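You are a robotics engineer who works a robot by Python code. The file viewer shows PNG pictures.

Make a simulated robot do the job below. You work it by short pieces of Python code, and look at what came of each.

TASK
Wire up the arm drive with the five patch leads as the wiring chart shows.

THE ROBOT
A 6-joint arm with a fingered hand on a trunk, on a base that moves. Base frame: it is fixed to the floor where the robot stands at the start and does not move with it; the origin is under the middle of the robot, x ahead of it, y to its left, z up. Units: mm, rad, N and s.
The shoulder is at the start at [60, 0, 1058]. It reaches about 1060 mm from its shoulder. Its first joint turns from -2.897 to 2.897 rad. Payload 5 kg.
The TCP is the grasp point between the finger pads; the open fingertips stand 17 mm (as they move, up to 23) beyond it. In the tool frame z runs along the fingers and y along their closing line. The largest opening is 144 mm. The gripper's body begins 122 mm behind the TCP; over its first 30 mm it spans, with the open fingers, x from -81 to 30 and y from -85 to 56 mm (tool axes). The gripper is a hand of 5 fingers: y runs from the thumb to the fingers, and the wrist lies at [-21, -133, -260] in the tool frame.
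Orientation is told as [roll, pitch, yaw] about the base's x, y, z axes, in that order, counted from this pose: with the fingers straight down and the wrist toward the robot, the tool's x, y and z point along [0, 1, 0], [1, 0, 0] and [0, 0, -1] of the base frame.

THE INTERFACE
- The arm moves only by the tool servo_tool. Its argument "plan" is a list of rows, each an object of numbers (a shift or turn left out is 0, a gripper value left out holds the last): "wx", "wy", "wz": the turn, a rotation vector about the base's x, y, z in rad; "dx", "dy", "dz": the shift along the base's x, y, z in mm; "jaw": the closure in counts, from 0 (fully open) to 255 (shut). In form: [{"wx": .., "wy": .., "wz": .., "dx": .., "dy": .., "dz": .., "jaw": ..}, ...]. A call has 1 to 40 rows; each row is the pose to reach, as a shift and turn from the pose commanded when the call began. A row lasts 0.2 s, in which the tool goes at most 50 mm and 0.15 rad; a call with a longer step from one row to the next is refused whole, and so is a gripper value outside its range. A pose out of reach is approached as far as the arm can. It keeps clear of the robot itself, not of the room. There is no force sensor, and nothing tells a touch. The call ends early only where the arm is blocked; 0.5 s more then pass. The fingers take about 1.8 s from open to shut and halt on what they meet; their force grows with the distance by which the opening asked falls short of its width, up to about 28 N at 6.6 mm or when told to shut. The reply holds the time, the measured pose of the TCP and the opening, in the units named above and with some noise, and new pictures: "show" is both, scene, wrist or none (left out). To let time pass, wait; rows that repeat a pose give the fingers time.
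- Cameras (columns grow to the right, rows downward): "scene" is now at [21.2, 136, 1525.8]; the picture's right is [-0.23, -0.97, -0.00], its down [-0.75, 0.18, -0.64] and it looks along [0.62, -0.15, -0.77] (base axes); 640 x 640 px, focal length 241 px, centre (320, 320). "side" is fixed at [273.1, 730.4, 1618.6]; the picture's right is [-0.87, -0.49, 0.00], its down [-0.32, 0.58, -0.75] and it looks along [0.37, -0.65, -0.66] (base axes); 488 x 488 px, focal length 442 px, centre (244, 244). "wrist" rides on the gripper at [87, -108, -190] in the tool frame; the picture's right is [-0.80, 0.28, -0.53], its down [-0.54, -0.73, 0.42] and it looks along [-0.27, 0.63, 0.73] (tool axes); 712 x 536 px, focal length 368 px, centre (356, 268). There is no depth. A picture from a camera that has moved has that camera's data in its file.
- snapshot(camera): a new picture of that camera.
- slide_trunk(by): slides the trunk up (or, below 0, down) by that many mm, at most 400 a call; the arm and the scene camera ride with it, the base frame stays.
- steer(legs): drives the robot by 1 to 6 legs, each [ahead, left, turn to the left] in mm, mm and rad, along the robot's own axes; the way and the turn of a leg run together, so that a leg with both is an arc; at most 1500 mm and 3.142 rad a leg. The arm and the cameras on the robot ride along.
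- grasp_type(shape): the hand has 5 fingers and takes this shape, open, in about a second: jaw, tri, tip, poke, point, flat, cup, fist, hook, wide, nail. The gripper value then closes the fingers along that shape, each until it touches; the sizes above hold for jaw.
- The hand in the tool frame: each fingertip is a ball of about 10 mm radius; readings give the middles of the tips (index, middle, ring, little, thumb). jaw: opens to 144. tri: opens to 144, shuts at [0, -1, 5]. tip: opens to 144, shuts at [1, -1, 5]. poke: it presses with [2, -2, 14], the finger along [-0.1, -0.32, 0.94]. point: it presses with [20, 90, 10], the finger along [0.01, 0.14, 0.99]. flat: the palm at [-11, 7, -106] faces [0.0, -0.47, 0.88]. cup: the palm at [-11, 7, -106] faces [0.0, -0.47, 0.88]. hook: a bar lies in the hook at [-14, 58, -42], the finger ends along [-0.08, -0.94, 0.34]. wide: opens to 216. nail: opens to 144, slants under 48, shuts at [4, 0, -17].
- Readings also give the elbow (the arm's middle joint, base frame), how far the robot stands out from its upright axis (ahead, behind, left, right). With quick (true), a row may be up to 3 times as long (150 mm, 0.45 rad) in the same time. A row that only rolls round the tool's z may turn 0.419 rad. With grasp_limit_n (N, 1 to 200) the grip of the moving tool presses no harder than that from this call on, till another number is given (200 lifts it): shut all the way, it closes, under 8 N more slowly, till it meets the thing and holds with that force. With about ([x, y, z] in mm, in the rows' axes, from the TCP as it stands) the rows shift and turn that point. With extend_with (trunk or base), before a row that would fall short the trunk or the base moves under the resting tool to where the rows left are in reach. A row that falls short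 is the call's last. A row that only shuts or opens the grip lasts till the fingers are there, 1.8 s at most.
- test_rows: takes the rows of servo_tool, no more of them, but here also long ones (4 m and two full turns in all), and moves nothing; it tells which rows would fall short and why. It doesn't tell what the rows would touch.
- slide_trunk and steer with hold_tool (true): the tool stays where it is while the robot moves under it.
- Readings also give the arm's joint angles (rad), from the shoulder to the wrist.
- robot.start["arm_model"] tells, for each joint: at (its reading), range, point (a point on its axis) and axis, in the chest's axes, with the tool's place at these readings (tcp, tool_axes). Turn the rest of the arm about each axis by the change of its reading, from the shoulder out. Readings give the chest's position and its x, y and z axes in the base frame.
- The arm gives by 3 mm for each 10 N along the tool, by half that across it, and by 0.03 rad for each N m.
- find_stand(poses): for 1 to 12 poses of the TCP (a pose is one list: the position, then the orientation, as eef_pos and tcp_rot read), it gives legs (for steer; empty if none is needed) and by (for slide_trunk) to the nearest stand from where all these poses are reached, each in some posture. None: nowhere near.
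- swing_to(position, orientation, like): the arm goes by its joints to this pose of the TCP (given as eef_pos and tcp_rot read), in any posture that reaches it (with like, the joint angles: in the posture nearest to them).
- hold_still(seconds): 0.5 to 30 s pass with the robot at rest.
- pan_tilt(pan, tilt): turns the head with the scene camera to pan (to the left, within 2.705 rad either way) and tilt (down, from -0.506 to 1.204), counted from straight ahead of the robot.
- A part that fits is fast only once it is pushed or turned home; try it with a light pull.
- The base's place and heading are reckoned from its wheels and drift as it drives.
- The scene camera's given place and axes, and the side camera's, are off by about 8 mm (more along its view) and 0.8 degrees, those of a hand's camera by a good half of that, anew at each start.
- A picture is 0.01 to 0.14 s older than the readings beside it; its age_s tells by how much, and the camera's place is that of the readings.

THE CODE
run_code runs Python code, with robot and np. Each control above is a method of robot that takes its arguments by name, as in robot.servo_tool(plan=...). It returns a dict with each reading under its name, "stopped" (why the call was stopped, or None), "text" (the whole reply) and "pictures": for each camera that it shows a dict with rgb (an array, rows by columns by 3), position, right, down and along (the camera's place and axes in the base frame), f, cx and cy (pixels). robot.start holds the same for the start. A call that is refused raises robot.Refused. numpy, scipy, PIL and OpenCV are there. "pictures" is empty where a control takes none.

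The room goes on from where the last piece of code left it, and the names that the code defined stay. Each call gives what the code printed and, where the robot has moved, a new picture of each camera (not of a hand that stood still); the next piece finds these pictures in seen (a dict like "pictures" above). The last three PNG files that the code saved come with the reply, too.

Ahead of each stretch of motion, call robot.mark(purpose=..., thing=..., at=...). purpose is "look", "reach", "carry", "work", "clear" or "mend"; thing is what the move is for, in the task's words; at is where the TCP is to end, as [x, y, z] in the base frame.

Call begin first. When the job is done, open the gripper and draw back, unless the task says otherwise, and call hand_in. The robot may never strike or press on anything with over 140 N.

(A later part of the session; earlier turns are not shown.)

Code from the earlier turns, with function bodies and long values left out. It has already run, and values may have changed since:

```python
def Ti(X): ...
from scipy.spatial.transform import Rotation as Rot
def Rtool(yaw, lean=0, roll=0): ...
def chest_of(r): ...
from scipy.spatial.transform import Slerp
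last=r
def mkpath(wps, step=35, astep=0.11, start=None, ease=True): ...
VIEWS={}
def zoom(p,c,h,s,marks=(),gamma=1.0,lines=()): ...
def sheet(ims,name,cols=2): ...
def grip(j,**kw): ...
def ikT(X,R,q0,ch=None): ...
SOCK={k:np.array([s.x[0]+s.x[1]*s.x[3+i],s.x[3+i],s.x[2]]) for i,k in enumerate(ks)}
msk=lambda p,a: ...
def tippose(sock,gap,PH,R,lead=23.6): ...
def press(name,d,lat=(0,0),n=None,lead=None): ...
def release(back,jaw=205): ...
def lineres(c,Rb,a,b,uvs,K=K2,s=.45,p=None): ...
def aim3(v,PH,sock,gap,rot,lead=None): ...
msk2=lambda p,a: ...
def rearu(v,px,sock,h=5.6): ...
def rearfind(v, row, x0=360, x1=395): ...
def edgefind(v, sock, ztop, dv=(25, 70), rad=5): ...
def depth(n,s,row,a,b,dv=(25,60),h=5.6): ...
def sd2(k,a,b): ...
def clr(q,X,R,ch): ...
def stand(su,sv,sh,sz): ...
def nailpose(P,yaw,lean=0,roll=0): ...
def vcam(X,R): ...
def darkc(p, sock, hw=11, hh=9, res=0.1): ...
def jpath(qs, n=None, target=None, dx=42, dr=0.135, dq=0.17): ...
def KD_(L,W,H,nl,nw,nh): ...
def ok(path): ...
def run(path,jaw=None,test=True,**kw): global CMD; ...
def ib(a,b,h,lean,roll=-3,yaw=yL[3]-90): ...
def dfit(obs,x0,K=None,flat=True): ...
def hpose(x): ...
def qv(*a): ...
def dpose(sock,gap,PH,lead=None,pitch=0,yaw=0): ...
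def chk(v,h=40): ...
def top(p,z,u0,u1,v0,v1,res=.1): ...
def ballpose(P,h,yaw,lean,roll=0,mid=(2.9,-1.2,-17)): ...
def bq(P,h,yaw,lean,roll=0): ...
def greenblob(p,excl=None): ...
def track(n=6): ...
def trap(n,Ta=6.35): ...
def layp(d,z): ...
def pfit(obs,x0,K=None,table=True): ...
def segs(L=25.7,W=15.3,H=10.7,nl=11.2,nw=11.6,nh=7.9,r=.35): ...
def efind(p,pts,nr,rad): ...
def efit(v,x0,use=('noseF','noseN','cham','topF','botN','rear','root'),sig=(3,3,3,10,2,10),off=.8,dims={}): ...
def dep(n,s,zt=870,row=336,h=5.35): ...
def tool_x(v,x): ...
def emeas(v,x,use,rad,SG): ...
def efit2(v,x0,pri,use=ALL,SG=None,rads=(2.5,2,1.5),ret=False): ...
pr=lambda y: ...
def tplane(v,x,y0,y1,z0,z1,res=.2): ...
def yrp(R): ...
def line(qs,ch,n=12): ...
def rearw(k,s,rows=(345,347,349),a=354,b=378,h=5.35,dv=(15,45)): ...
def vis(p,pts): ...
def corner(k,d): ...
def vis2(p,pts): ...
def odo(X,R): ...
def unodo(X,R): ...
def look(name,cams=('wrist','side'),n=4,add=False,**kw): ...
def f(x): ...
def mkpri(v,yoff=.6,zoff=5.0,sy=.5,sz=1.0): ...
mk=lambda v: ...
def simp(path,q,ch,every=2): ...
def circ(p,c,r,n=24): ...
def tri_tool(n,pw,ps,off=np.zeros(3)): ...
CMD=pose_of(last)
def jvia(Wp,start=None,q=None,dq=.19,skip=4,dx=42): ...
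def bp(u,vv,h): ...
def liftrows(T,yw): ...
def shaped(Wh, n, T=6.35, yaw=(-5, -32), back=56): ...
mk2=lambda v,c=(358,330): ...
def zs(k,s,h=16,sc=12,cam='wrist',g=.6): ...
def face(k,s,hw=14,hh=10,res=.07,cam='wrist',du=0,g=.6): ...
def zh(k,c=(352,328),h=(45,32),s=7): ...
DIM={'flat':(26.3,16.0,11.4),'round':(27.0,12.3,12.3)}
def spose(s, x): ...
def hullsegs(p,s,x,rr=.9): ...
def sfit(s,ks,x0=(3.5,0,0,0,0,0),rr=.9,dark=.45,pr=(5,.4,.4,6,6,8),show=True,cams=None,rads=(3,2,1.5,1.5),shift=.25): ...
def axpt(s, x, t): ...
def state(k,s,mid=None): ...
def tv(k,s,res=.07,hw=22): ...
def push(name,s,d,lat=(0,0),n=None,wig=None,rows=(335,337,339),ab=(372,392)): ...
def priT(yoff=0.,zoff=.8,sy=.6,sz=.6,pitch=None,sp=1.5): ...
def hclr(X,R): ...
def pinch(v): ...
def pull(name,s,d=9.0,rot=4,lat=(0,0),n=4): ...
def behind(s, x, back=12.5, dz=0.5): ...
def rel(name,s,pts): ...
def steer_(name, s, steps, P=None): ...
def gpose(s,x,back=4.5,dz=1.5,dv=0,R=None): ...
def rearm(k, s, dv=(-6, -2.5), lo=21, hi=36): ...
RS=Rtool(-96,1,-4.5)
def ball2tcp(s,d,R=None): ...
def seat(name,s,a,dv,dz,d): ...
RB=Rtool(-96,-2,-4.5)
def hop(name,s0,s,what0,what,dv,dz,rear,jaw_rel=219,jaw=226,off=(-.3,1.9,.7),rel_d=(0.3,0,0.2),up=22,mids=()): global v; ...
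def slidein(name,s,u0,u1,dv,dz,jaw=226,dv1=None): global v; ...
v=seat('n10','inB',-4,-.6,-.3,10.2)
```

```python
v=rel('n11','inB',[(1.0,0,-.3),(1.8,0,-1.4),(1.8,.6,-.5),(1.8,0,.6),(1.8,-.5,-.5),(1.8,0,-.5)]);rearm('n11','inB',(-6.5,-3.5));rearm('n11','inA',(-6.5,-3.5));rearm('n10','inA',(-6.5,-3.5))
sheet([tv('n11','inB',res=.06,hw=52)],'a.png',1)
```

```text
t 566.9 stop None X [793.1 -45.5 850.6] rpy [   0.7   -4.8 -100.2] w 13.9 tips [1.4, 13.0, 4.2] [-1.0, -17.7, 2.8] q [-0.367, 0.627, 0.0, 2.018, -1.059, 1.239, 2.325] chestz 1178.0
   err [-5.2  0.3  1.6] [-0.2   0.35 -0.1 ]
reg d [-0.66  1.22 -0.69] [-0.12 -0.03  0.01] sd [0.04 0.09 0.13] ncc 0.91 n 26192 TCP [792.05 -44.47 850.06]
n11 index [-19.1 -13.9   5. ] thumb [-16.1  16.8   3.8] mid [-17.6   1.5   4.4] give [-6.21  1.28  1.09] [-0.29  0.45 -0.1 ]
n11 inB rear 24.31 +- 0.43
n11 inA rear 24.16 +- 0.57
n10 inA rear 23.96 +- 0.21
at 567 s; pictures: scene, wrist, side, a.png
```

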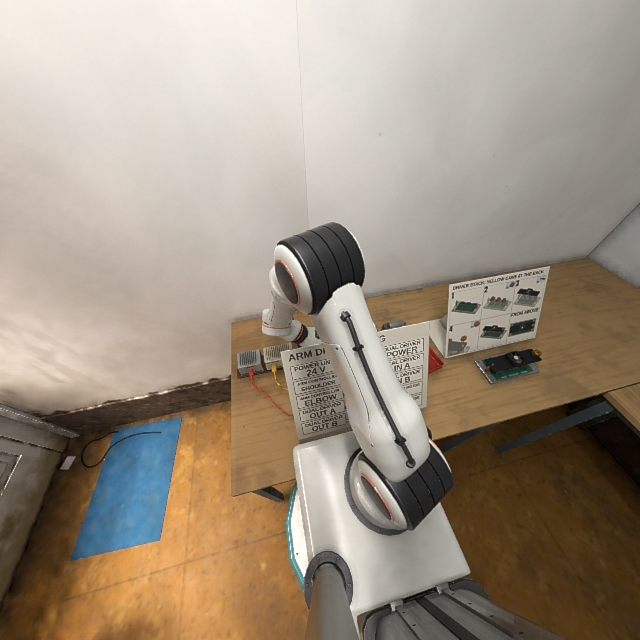

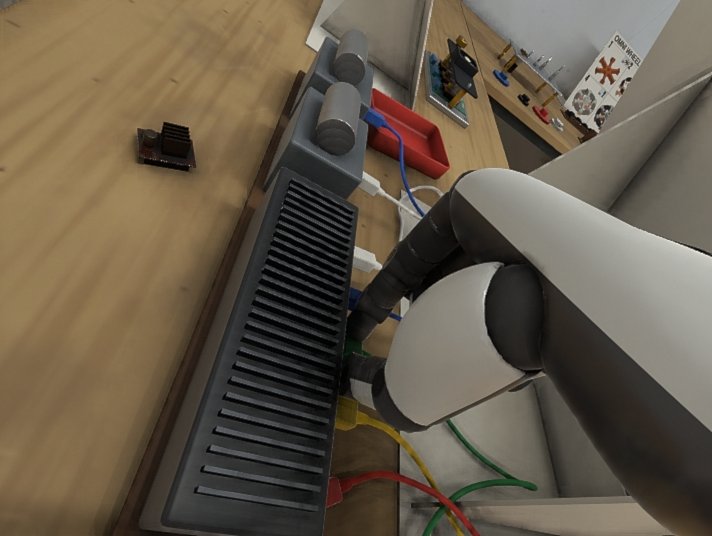

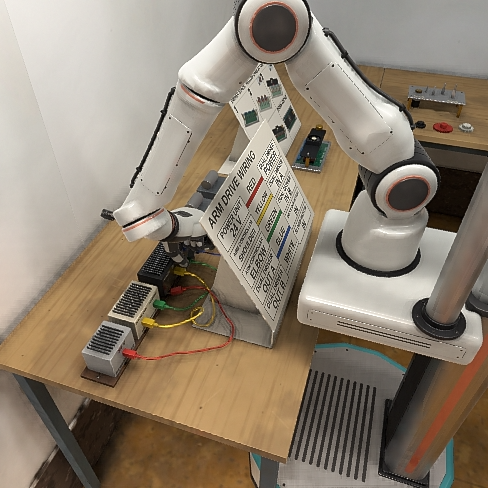

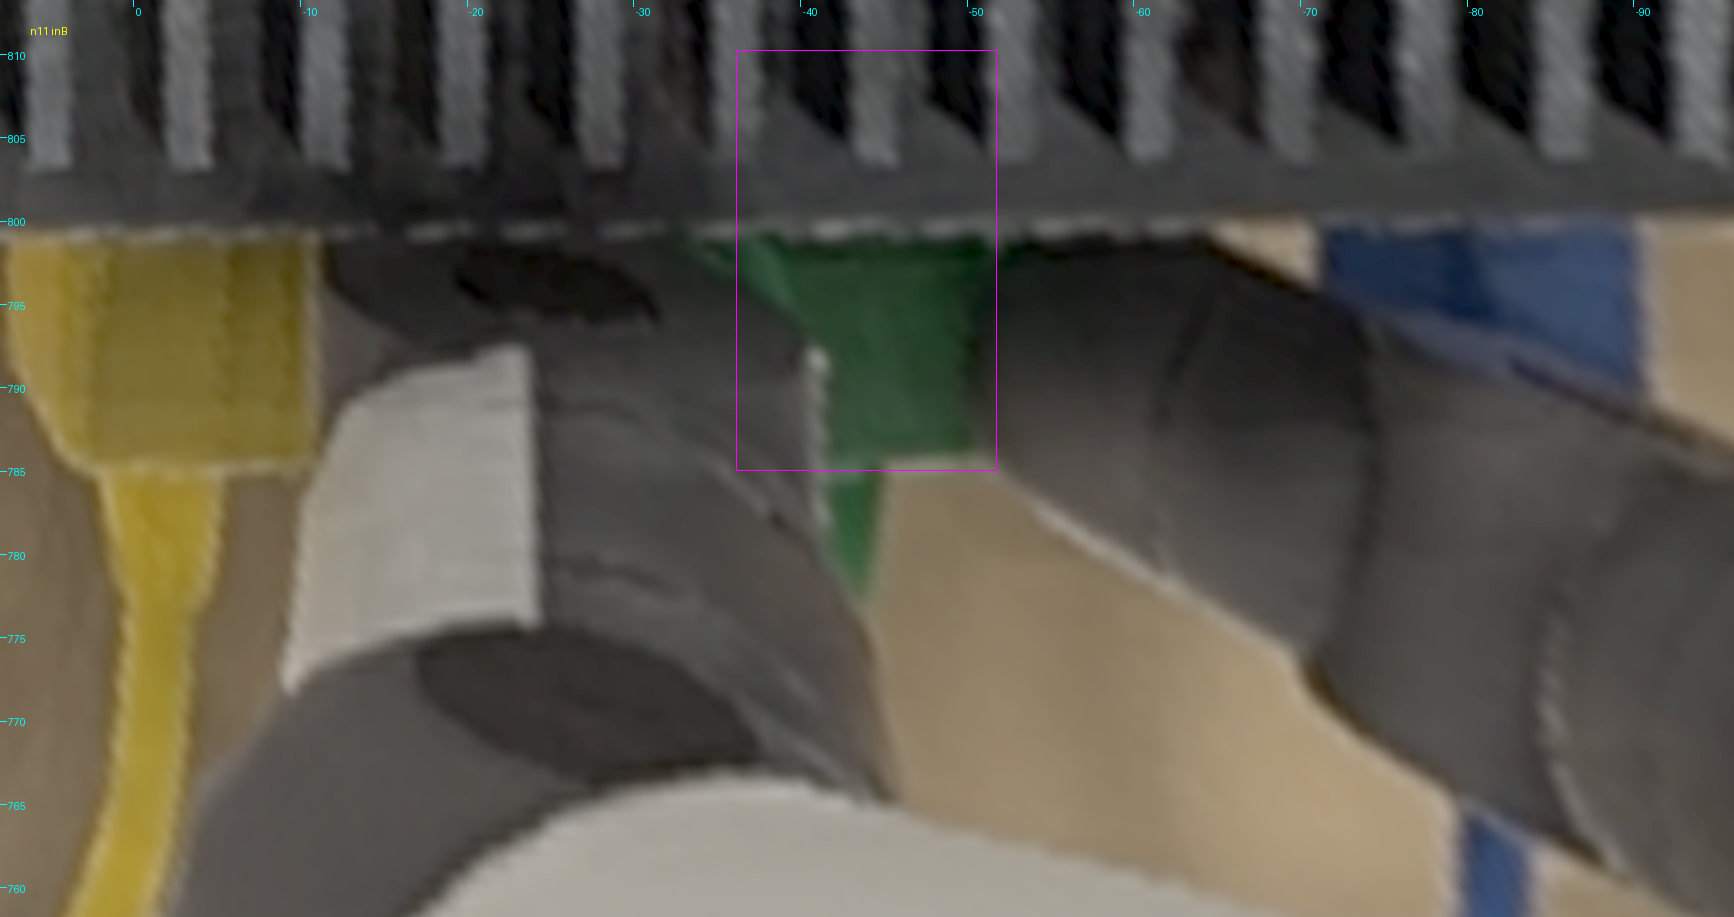

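```python
v=pull('n12','inB',8.4,3,(-1.6,0));rearm('n12','inB',(-6.5,-3.5))
sheet([tv('n12','inB',res=.06,hw=52)],'a.png',1)
```

```text
t 568.2 stop None X [789.3 -46.1 851.5] rpy [  1.1  -4.5 -96.9] w 13.8 tips [2.6, 12.8, 4.6] [0.8, -18.1, 2.6] q [-0.377, 0.602, 0.0, 2.065, -1.091, 1.19, 2.351] chestz 1177.5
   err [-0.6  1.4  2.5] [ 0.01 -0.15  0.2 ]
reg d [-0.06  1.11 -0.88] [-0.1  -0.01  0.01] sd [0.05 0.08 0.13] ncc 0.91 n 27285 TCP [789.97 -44.73 849.85]
n12 index [-19.2 -14.1   4.3] thumb [-17.3  16.8   3.9] mid [-18.3   1.4   4.1] give [0.01 2.73 0.89] [-0.08 -0.2   0.22]
n12 inB rear 24.11 +- 0.73
at 568 s; pictures: scene, wrist, side, a.png
```

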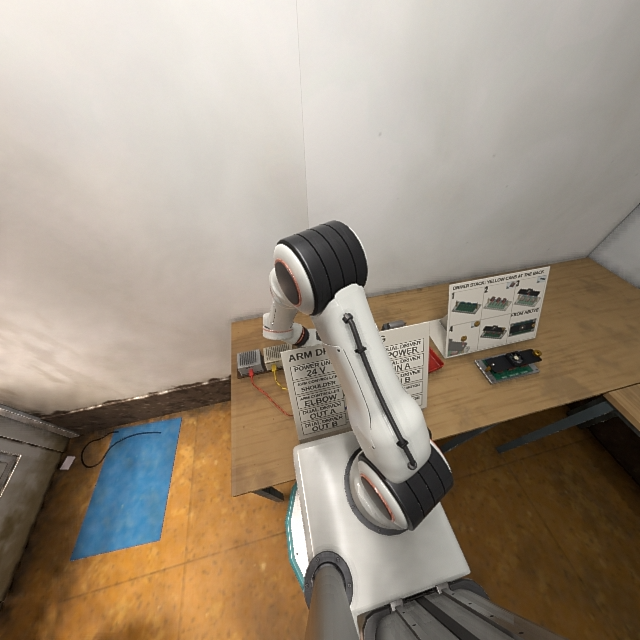

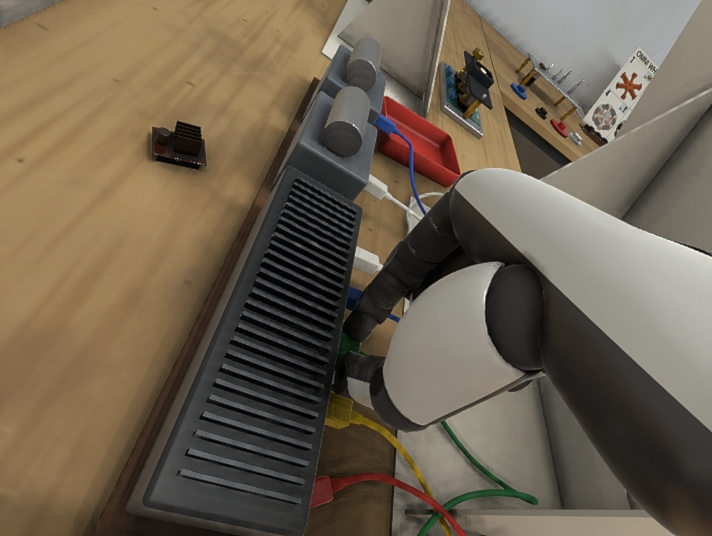

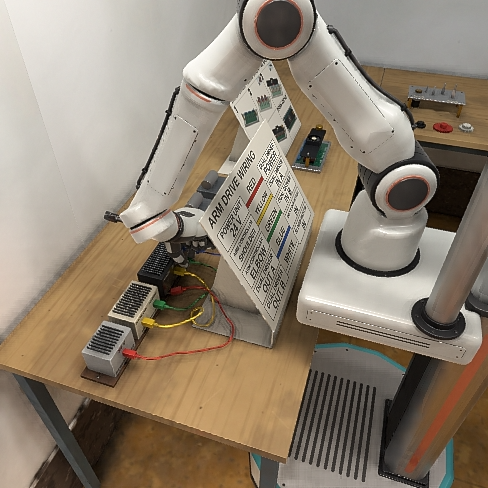

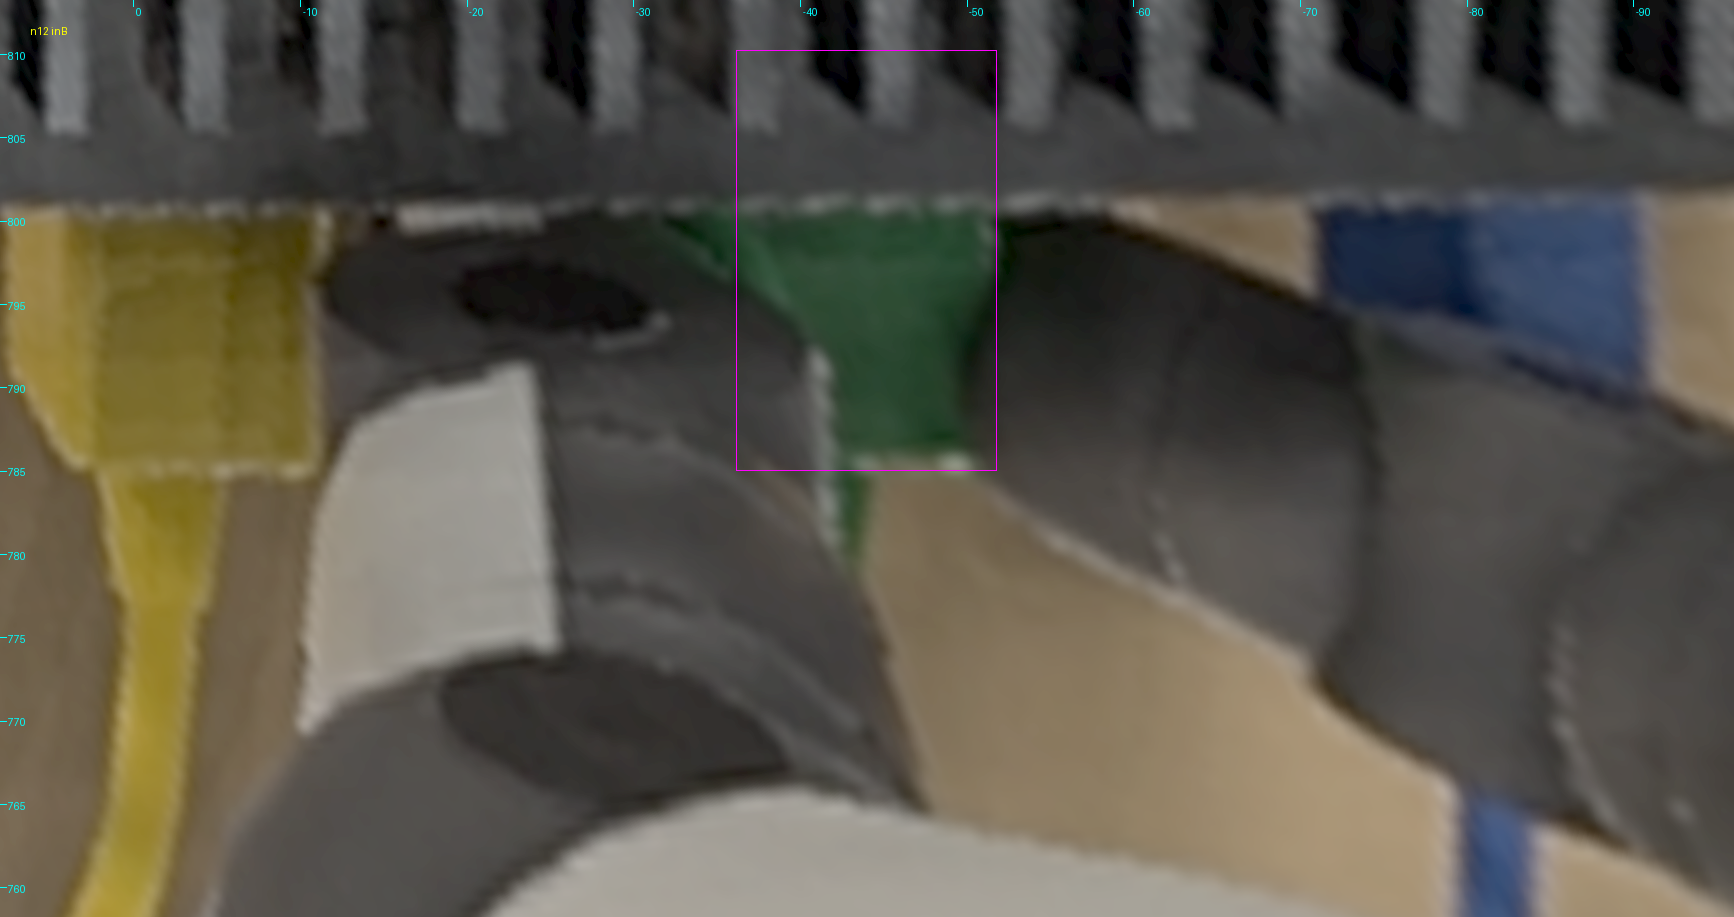

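```python
v=hop('n13','inB','outA','green plug in IN B','blue plug in OUT A, to press it home',-1.0,2.2,30.5,jaw_rel=224,jaw=224,rel_d=(.2,1.2,.2))
rearm('n13','inA',(-6.5,-4));rearm('n13','inB',(-6,-3.5));rearm('n13','outA',(-6,-3.5))
sheet([tv('n13','outA',res=.06,hw=52)],'a.png',1)
```

```text
clear [66 85 36] 10
t 569.1 stop None X [788.9 -45.8 851.8] rpy [  1.3  -4.5 -97.1] w 17.4 tips [0.8, 14.7, 4.8] [0.8, -19.8, 4.4] q [-0.379, 0.604, 0.0, 2.063, -1.089, 1.194, 2.351] chestz 1177.6
   err [-1.3  0.5  2.6] [-0.06 -0.25 -0.02]
test: every row is in reach
t 571.6 stop None X [774.3 -85.8 849.5] rpy [  1.   -4.4 -95.9] w 16.0 tips [1.2, 18.3, 5.7] [0.1, -20.0, 5.1] q [-0.307, 0.559, 0.0, 2.161, -1.15, 1.119, 2.382] chestz 1177.3
   err [0.2 0.8 1.4] [ 0.14 -0.04  0.17]
reg d [-1.25  1.1  -0.92] [-0.05  0.07 -0.06] sd [0.06 0.09 0.11] ncc 0.9 n 24645 TCP [772.86 -85.17 848.97]
n13 index [-38.5 -20.4   2.8] thumb [-35.6  17.7   0.3] mid [-37.   -1.3   1.5] give [-1.23  1.41  0.89] [-0.01  0.13  0.04]
n13 inA rear 24.16 +- 0.17
n13 inB rear 24.75 +- 0.08
n13 outA rear 30.69 +- 0.05
at 572 s; pictures: scene, wrist, side, a.png
```

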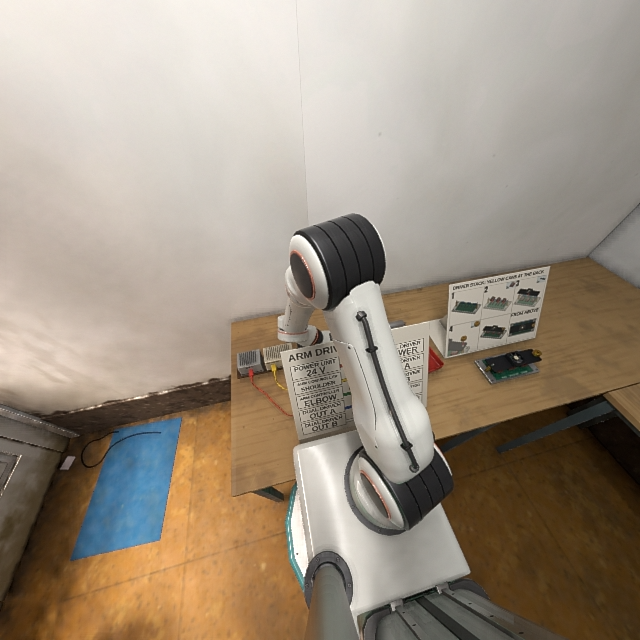

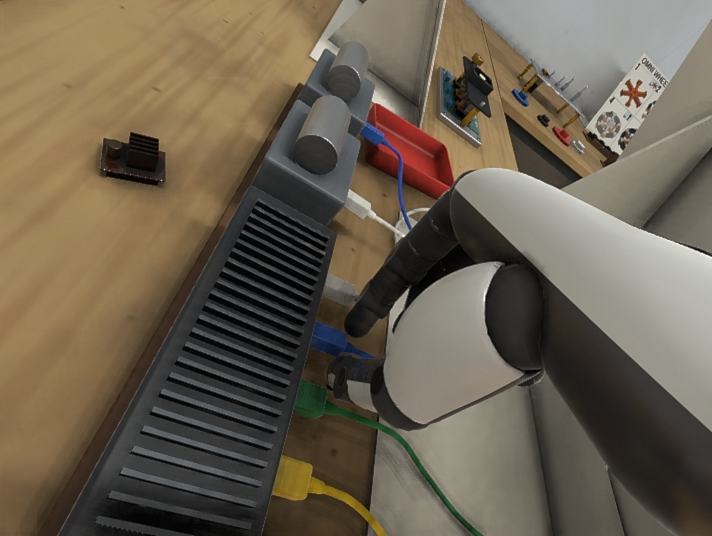

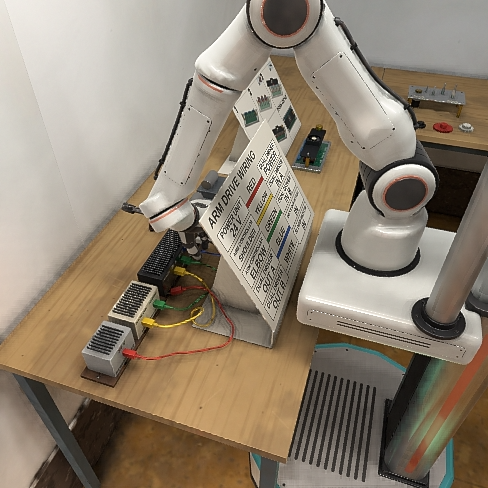

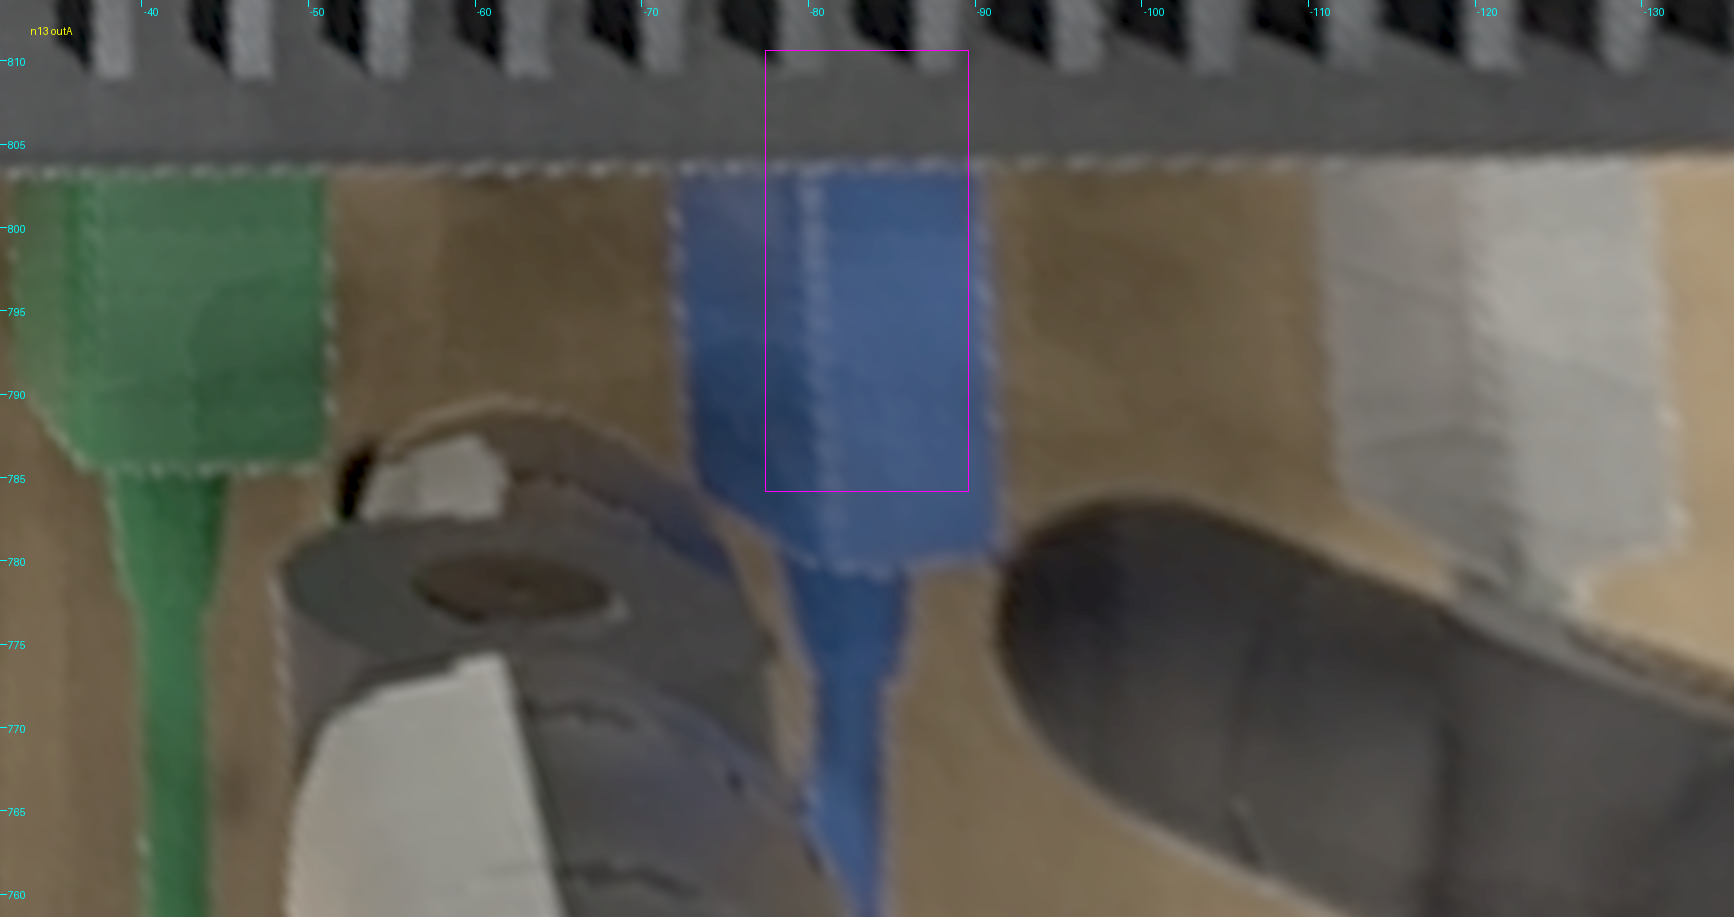

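```python
v=slidein('n14','outA',-37,-25.8,-1.7,2.0,jaw=224)
rearm('n14','inB',(-6,-3.5));rearm('n14','outA',(-6,-3.5))
sheet([tv('n14','outA',res=.06,hw=52)],'a.png',1)
```

```text
t 572.6 stop None X [784.3 -86.3 850.7] rpy [  1.   -4.5 -95.9] w 16.3 tips [1.2, 18.3, 5.7] [0.1, -20.0, 5.1] q [-0.298, 0.576, 0.0, 2.126, -1.148, 1.131, 2.36] chestz 1177.3
   err [-0.9  0.4  3. ] [0.03 0.03 0.16]
t 573.9 stop None X [783.9 -86.4 850.3] rpy [  1.   -4.5 -96. ] w 8.4 tips [3.3, 12.8, 5.9] [-0.5, -14.7, 4.0] q [-0.298, 0.576, 0.0, 2.126, -1.148, 1.131, 2.36] chestz 1177.3
   err [-1.3  0.3  2.6] [0.03 0.03 0.05]
reg d [-0.84  1.56 -0.47] [-0.16 -0.02  0.04] sd [0.05 0.08 0.11] ncc 0.91 n 26387 TCP [784.04 -84.58 848.75]
n14 index [-24.6 -14.6   2. ] thumb [-25.5  13.2   1.6] mid [-25.1  -0.7   1.8] give [-1.2   2.12  1.05] [-0.2   0.1   0.02]
n14 inB rear 24.44 +- 0.17
n14 outA rear 30.12 +- 0.11
at 574 s; pictures: scene, wrist, side, a.png
```

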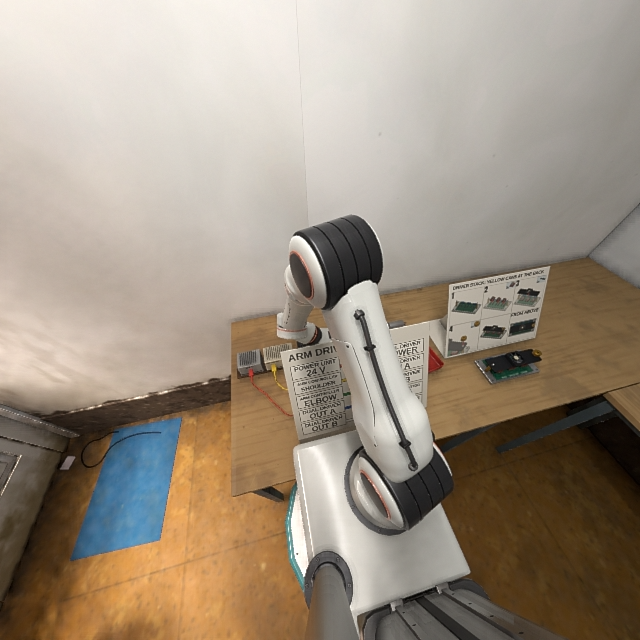

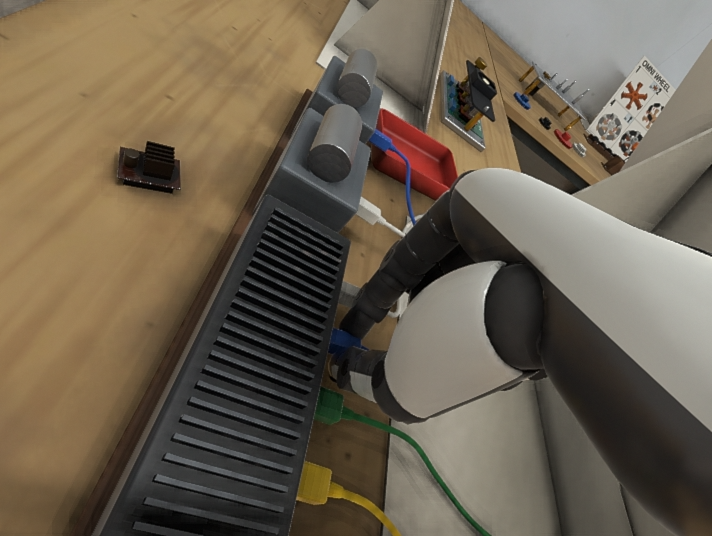

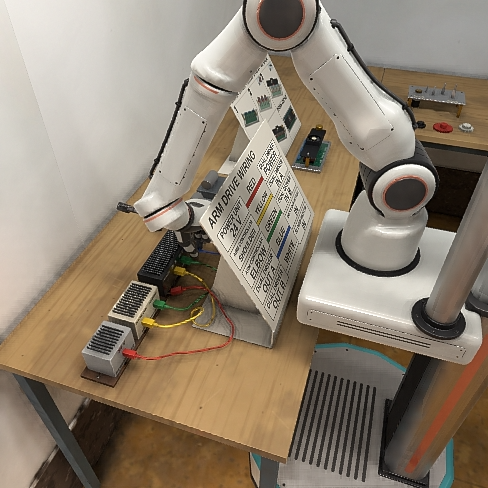

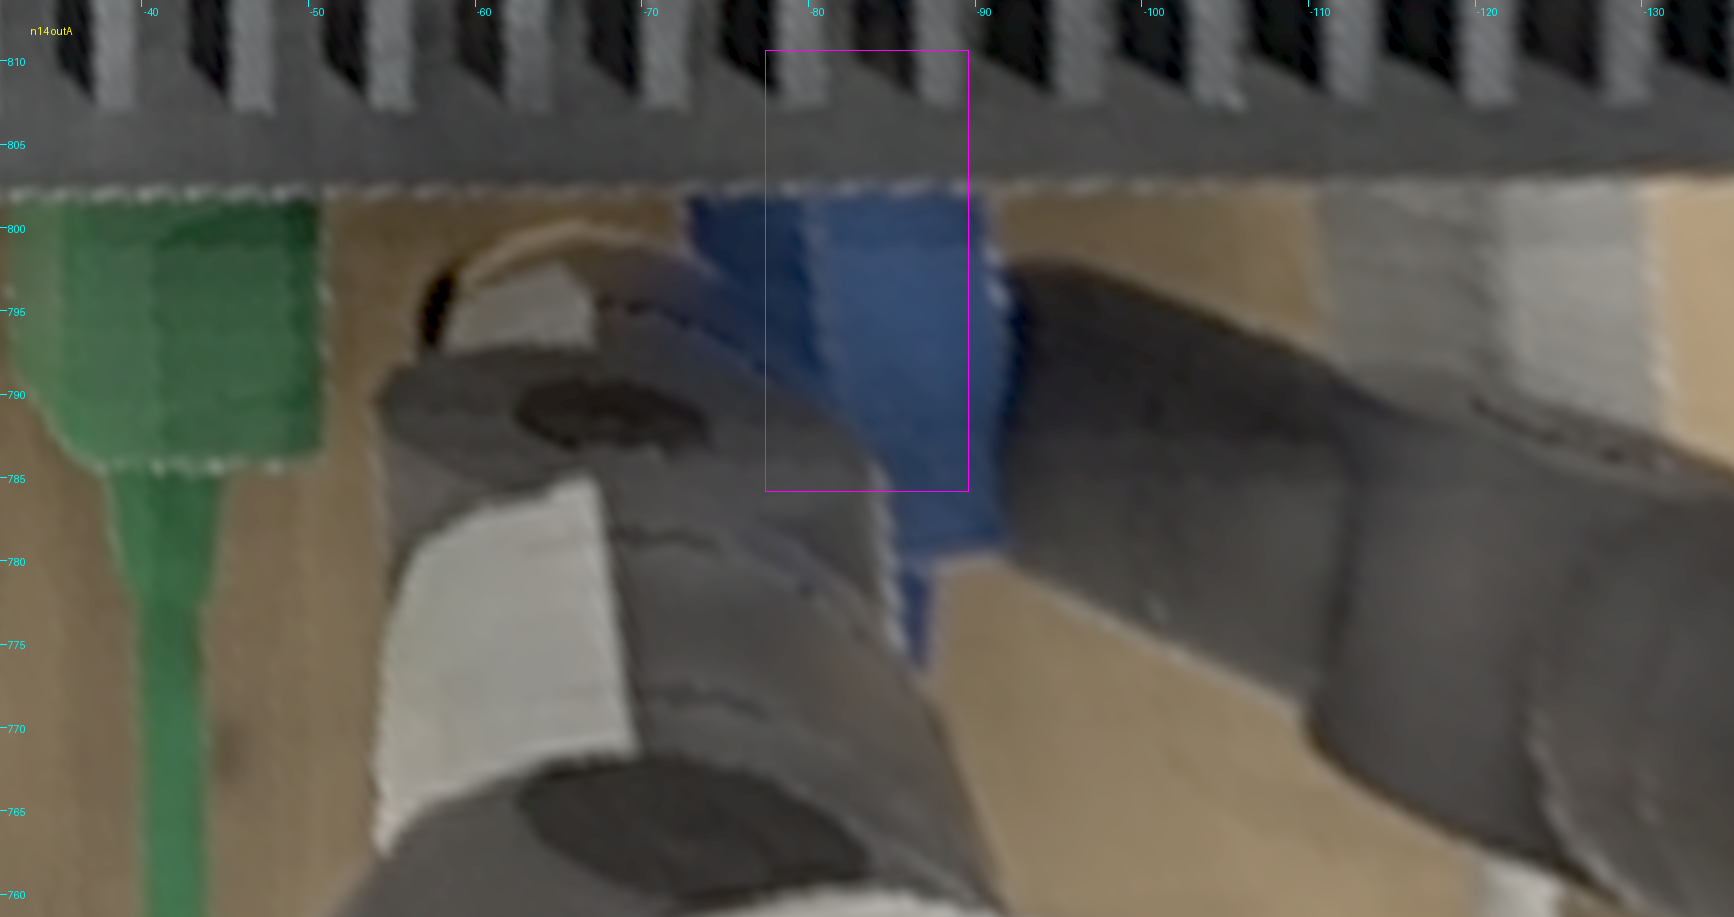

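```python
import inspect
robot.mark(purpose='work',thing='blue lead plug in OUT A',at=list(map(float,Ti(ball2tcp('outA',(-21,0,2))))))
v=seat('n15','outA',-6,-0.4,0,10.5)
rearm('n15','outA',(-5,-2.5))
sheet([tv('n14','outA'),tv('n15','outA')]).save('a.png') if False else None
```

```text
t 576.1 stop None X [789.7 -84.2 847.6] rpy [   0.9   -4.5 -102.3] w 8.2 tips [3.3, 13.6, 6.4] [-1.2, -14.1, 4.4] q [-0.286, 0.616, 0.0, 2.051, -1.084, 1.199, 2.34] chestz 1178.0
   err [-6.1 -0.4 -0.1] [ 0.06  0.13 -0.26]
reg d [-0.94  1.93 -0.8 ] [-0.12 -0.03 -0.  ] sd [0.05 0.09 0.14] ncc 0.91 n 24550 TCP [789.22 -82.32 847.6 ]
n15 index [-21.1 -13.3   0.4] thumb [-19.6  14.8   0.1] mid [-20.4   0.7   0.2] give [-6.57  1.47 -0.09] [-0.11  0.22 -0.33]
n15 outA rear 25.93 +- 0.09
at 576 s; pictures: scene, wrist, side
```

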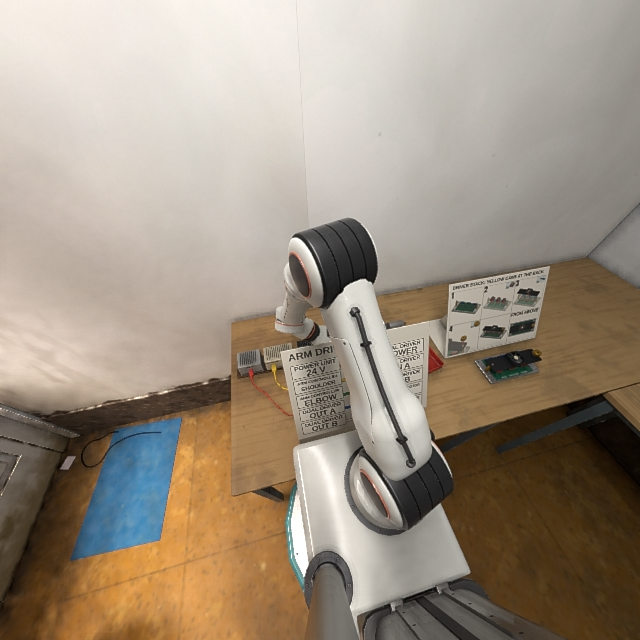

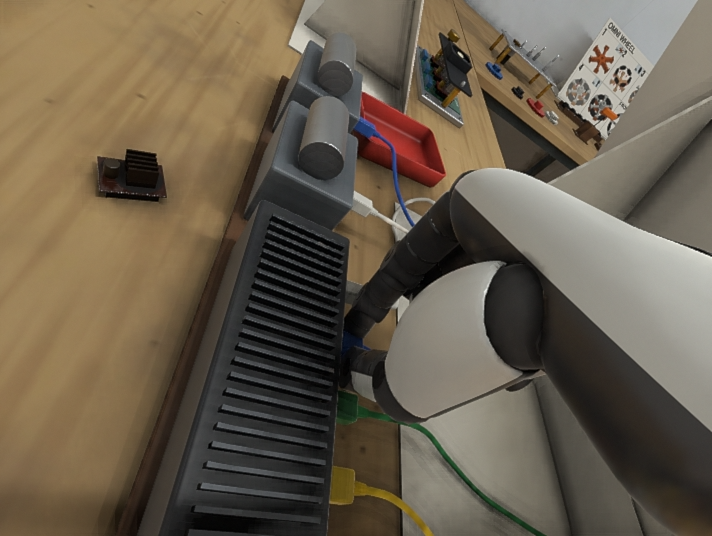

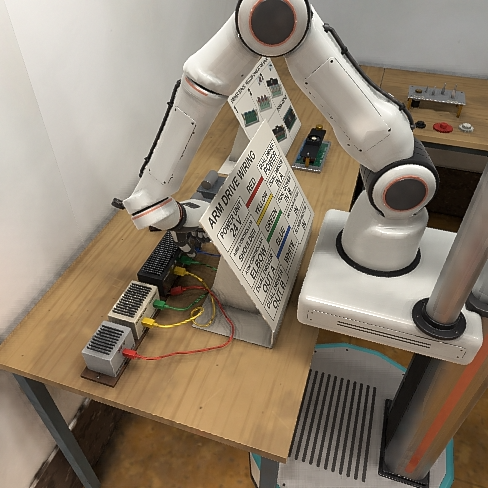

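```python
v=pull('n16','outA',9,3,(-1,0))
rearm('n16','outA',(-5,-2.5))
sheet([tv('n14','outA'),tv('n15','outA'),tv('n16','outA')],'a.png',3)
```

```text
t 577.2 stop None X [787.5 -84.4 849. ] rpy [  0.9  -4.8 -98.8] w 8.2 tips [3.8, 13.2, 6.3] [0.9, -14.4, 3.5] q [-0.298, 0.595, 0.0, 2.093, -1.121, 1.162, 2.356] chestz 1178.6
   err [0.7 0.5 1.3] [-0.3   0.13  0.24]
reg d [-0.18  1.87 -1.28] [-0.1  -0.09 -0.62] sd [0.05 0.09 0.12] ncc 0.9 n 25509 TCP [787.16 -82.68 847.66]
n16 index [-21.9 -13.3   0.6] thumb [-20.2  14.5   1. ] mid [-21.1   0.6   0.8] give [ 0.39  2.25 -0.04] [-0.36  0.02 -0.38]
n16 outA rear 26.08 +- 0.09
at 577 s; pictures: scene, wrist, side, a.png
```

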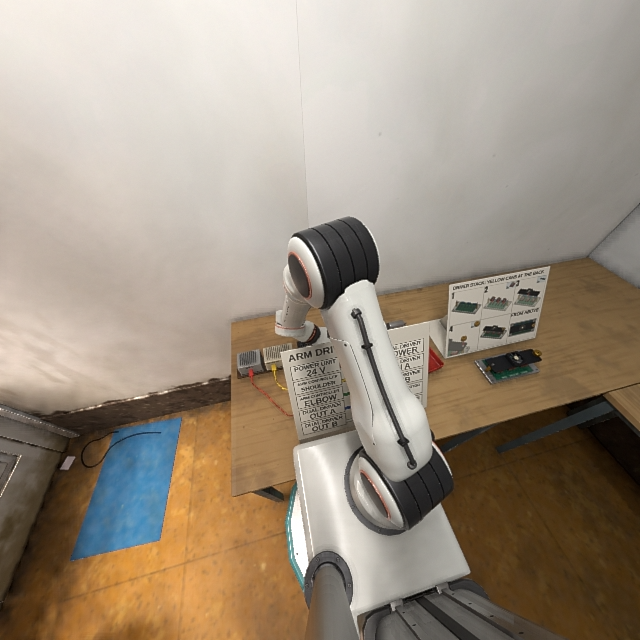

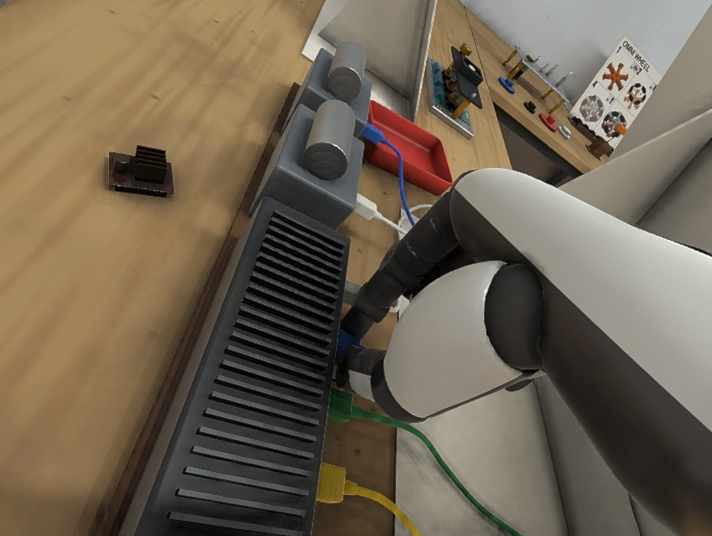

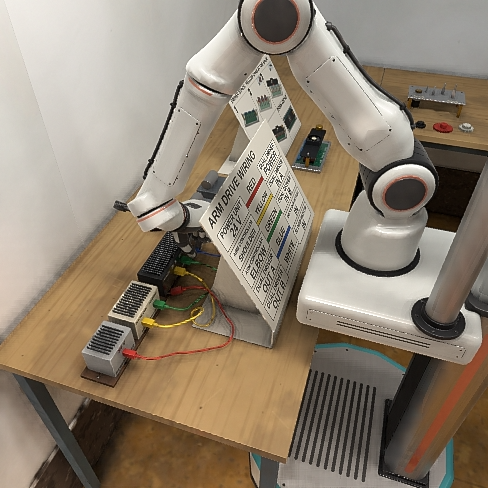

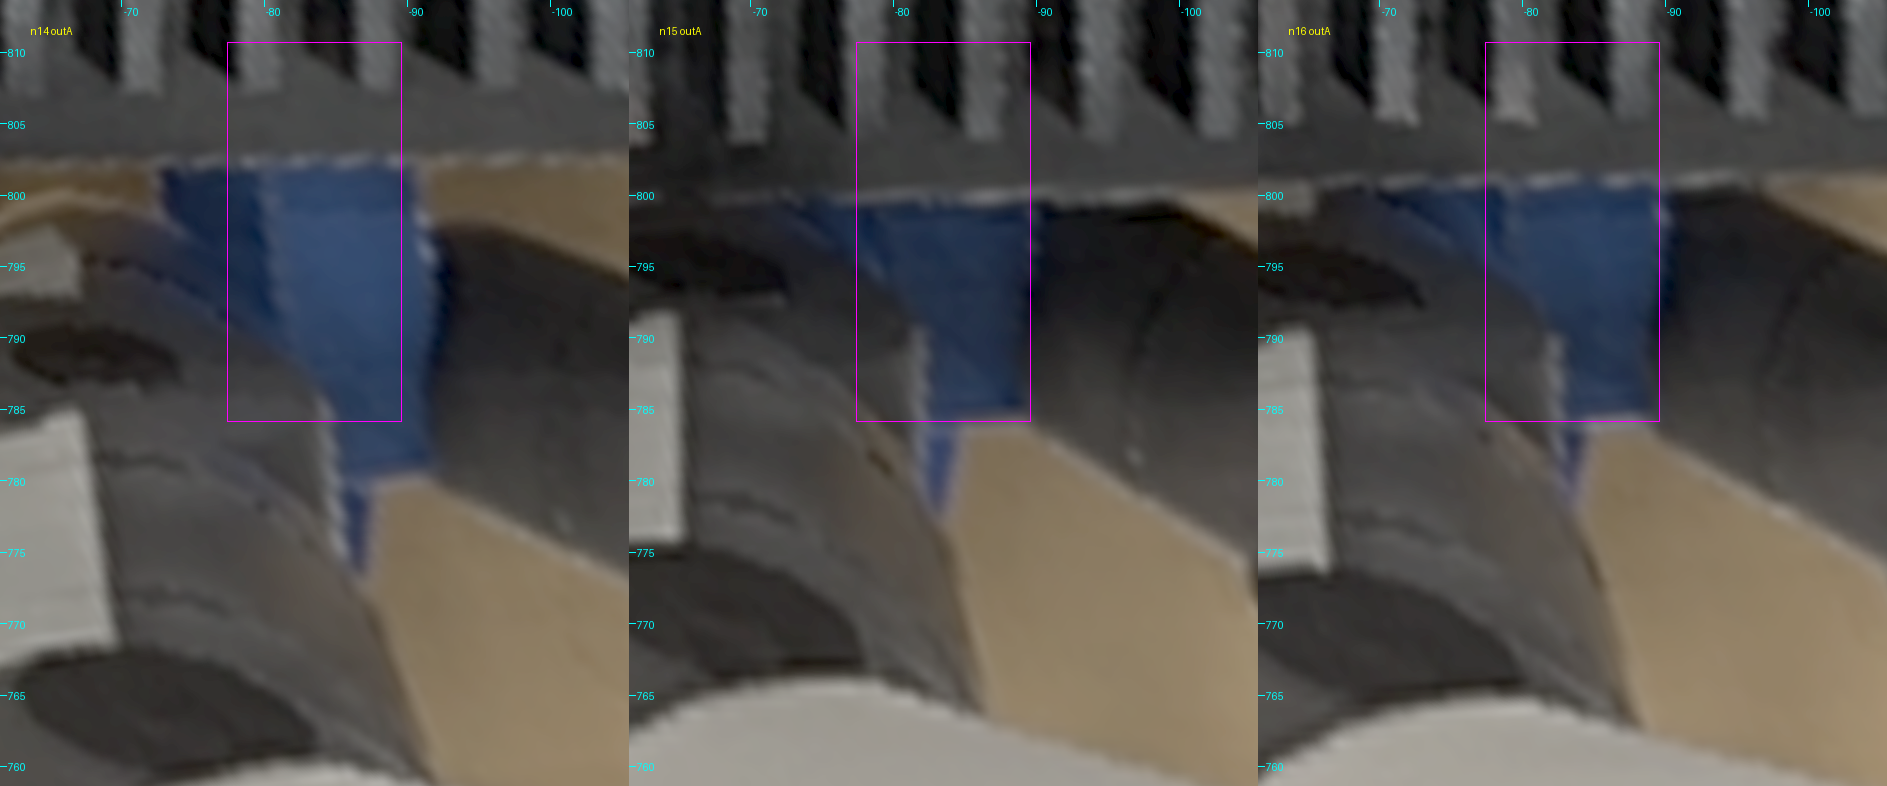

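```python
v=hop('o1','outA','outB','blue lead plug in OUT A','white lead plug in OUT B',-2.0,1.5,32.5,jaw_rel=224,jaw=224,rel_d=(.2,1.0,.2))
rearm('o1','outA',(-5,-2.5));rearm('o1','outB',(-8,-5.5))
sheet([tv('o1','outA'),tv('o1','outB')],'a.png',2)
```

```text
clear [65 84 36] 10
t 578.2 stop None X [786.1 -84.2 848.9] rpy [  1.   -4.8 -99. ] w 16.7 tips [3.1, 17.5, 6.1] [1.5, -16.8, 4.1] q [-0.3, 0.595, 0.0, 2.094, -1.121, 1.166, 2.356] chestz 1178.6
   err [-0.9 -0.3  1. ] [-0.25  0.07  0.07]
test: every row is in reach
t 580.7 stop None X [ 772.4 -127.9  847.3] rpy [  1.   -4.4 -96.3] w 18.6 tips [1.2, 18.5, 6.1] [0.0, -21.1, 3.7] q [-0.211, 0.546, 0.0, 2.196, -1.211, 1.063, 2.393] chestz 1178.6
   err [-0.1 -0.4 -0.1] [ 0.15  0.01 -0.24]
reg d [-0.17  1.87 -1.01] [-0.08 -0.08  0.02] sd [0.05 0.07 0.1 ] ncc 0.91 n 24456 TCP [ 772.13 -125.82  846.85]
o1 index [-39.7 -21.3   0.2] thumb [-36.6  18.2  -0.5] mid [-38.1  -1.6  -0.1] give [-0.37  1.72 -0.54] [ 0.05 -0.08 -0.17]
o1 outA rear 26.81 +- 0.17
o1 outB rear 31.55 +- 0.11
at 581 s; pictures: scene, wrist, side, a.png
```

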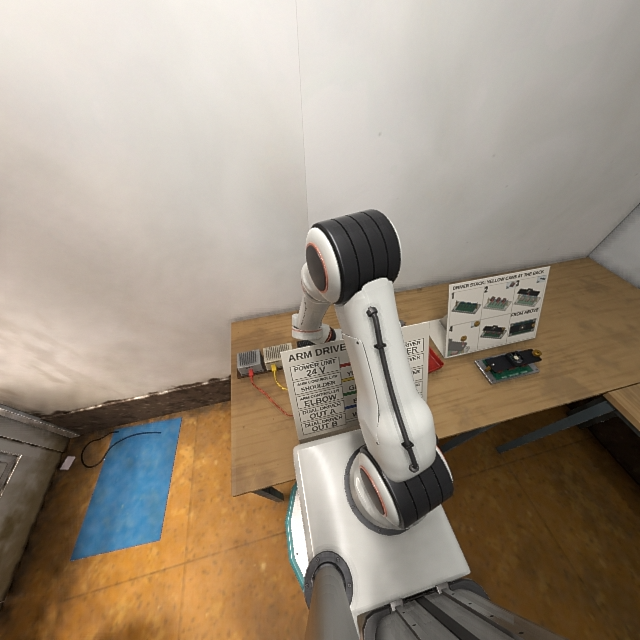

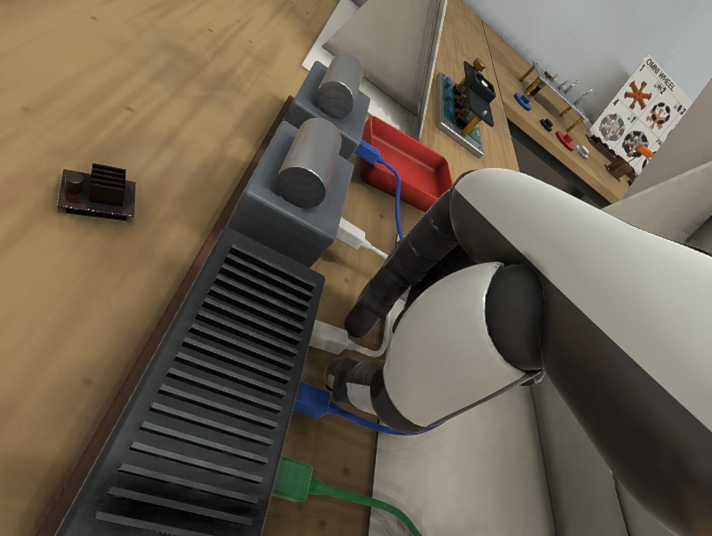

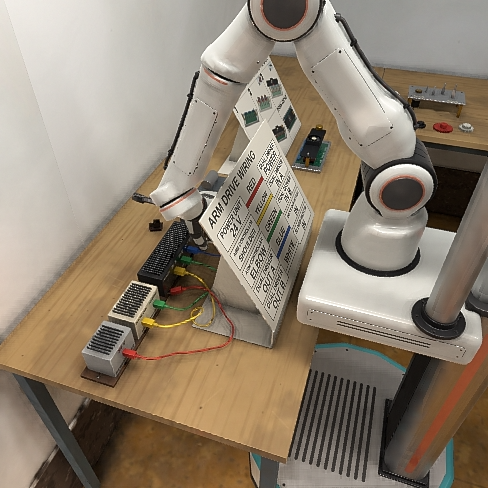

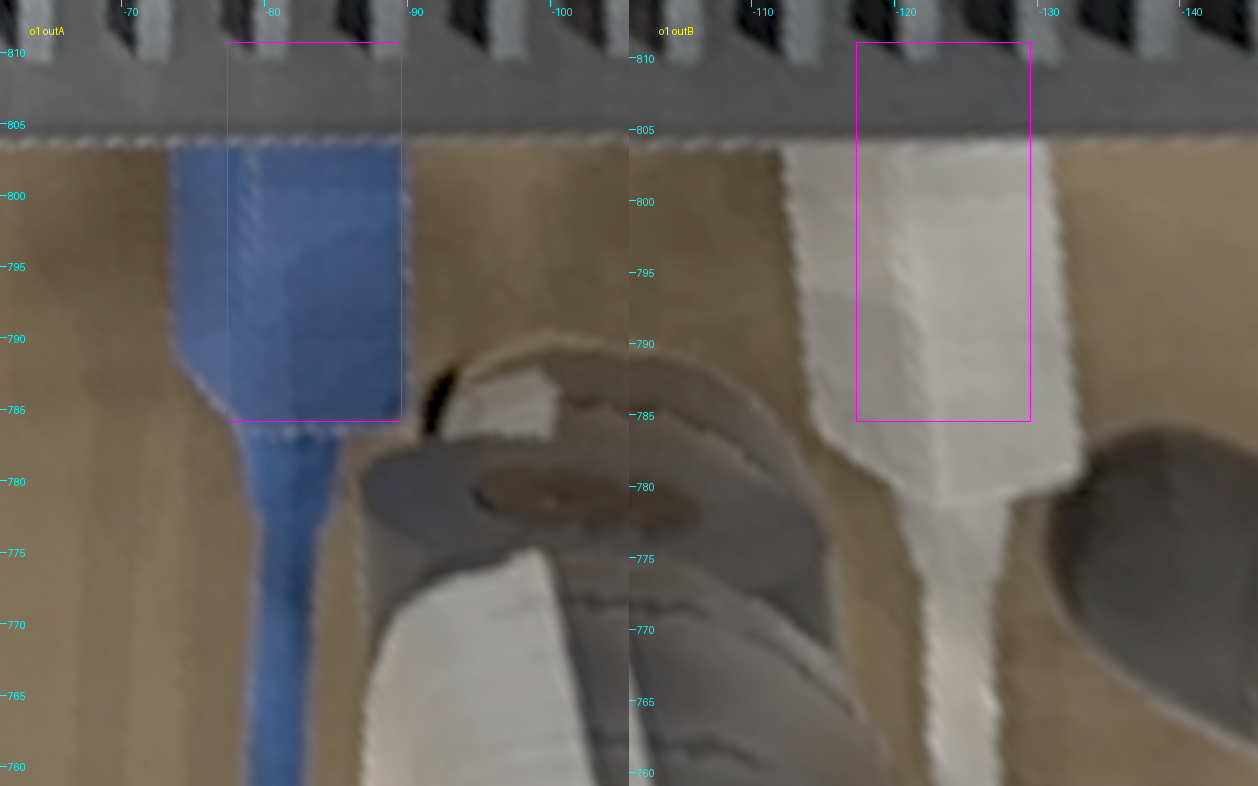

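```python
print([k for k in VIEWS if k[0] in 'no'][-25:])
for k in ('n13','n14','n15','n16','o1'):
    if k in VIEWS:
        for s,r in (('inB',(-8,-4.5)),('inA',(-8,-4.5))):
            try: rearm(k,s,r)
            except Exception as e: print(e)
print(DIM)
sheet([zoom(VIEWS['o1']['wrist'],270,300,400,440,7) if False else tv('o1','inB'),tv('n16','inB')],'a.png',2)
```

```text
['n1', 'n2', 'n3', 'n4', 'n5', 'n6', 'n7', 'n8', 'n9', 'n10', 'n11', 'n12', 'n13', 'n14', 'n15', 'n16', 'o1']
n13 inB rear 24.84 +- 1.74
n13 inA rear 24.19 +- 0.5
n14 inB rear 24.43 +- 0.41
n14 inA rear 24.03 +- 0.88
n15 inB rear 24.57 +- 0.81
n15 inA rear 24.07 +- 0.69
n16 inB rear 24.47 +- 1.16
n16 inA rear 24.07 +- 0.7
o1 inB rear 24.71 +- 0.73
code399:6: RuntimeWarning: invalid value encountered in scalar divide
  g=np.linalg.norm(pr[14:]-pr[:-14],axis=1);i=g.argmax();w_=np.clip(g-.7*g[i],0,None)*(np.abs(np.arange(len(g))-i)<14);r.append((w_*t[7:-7]).sum()/w_.sum())
o1 inA rear nan +- nan
{'flat': (25.2, 15.6, 11.2), 'round': (26.5, 12.2, 12.2)}
at 581 s; pictures: a.png
```

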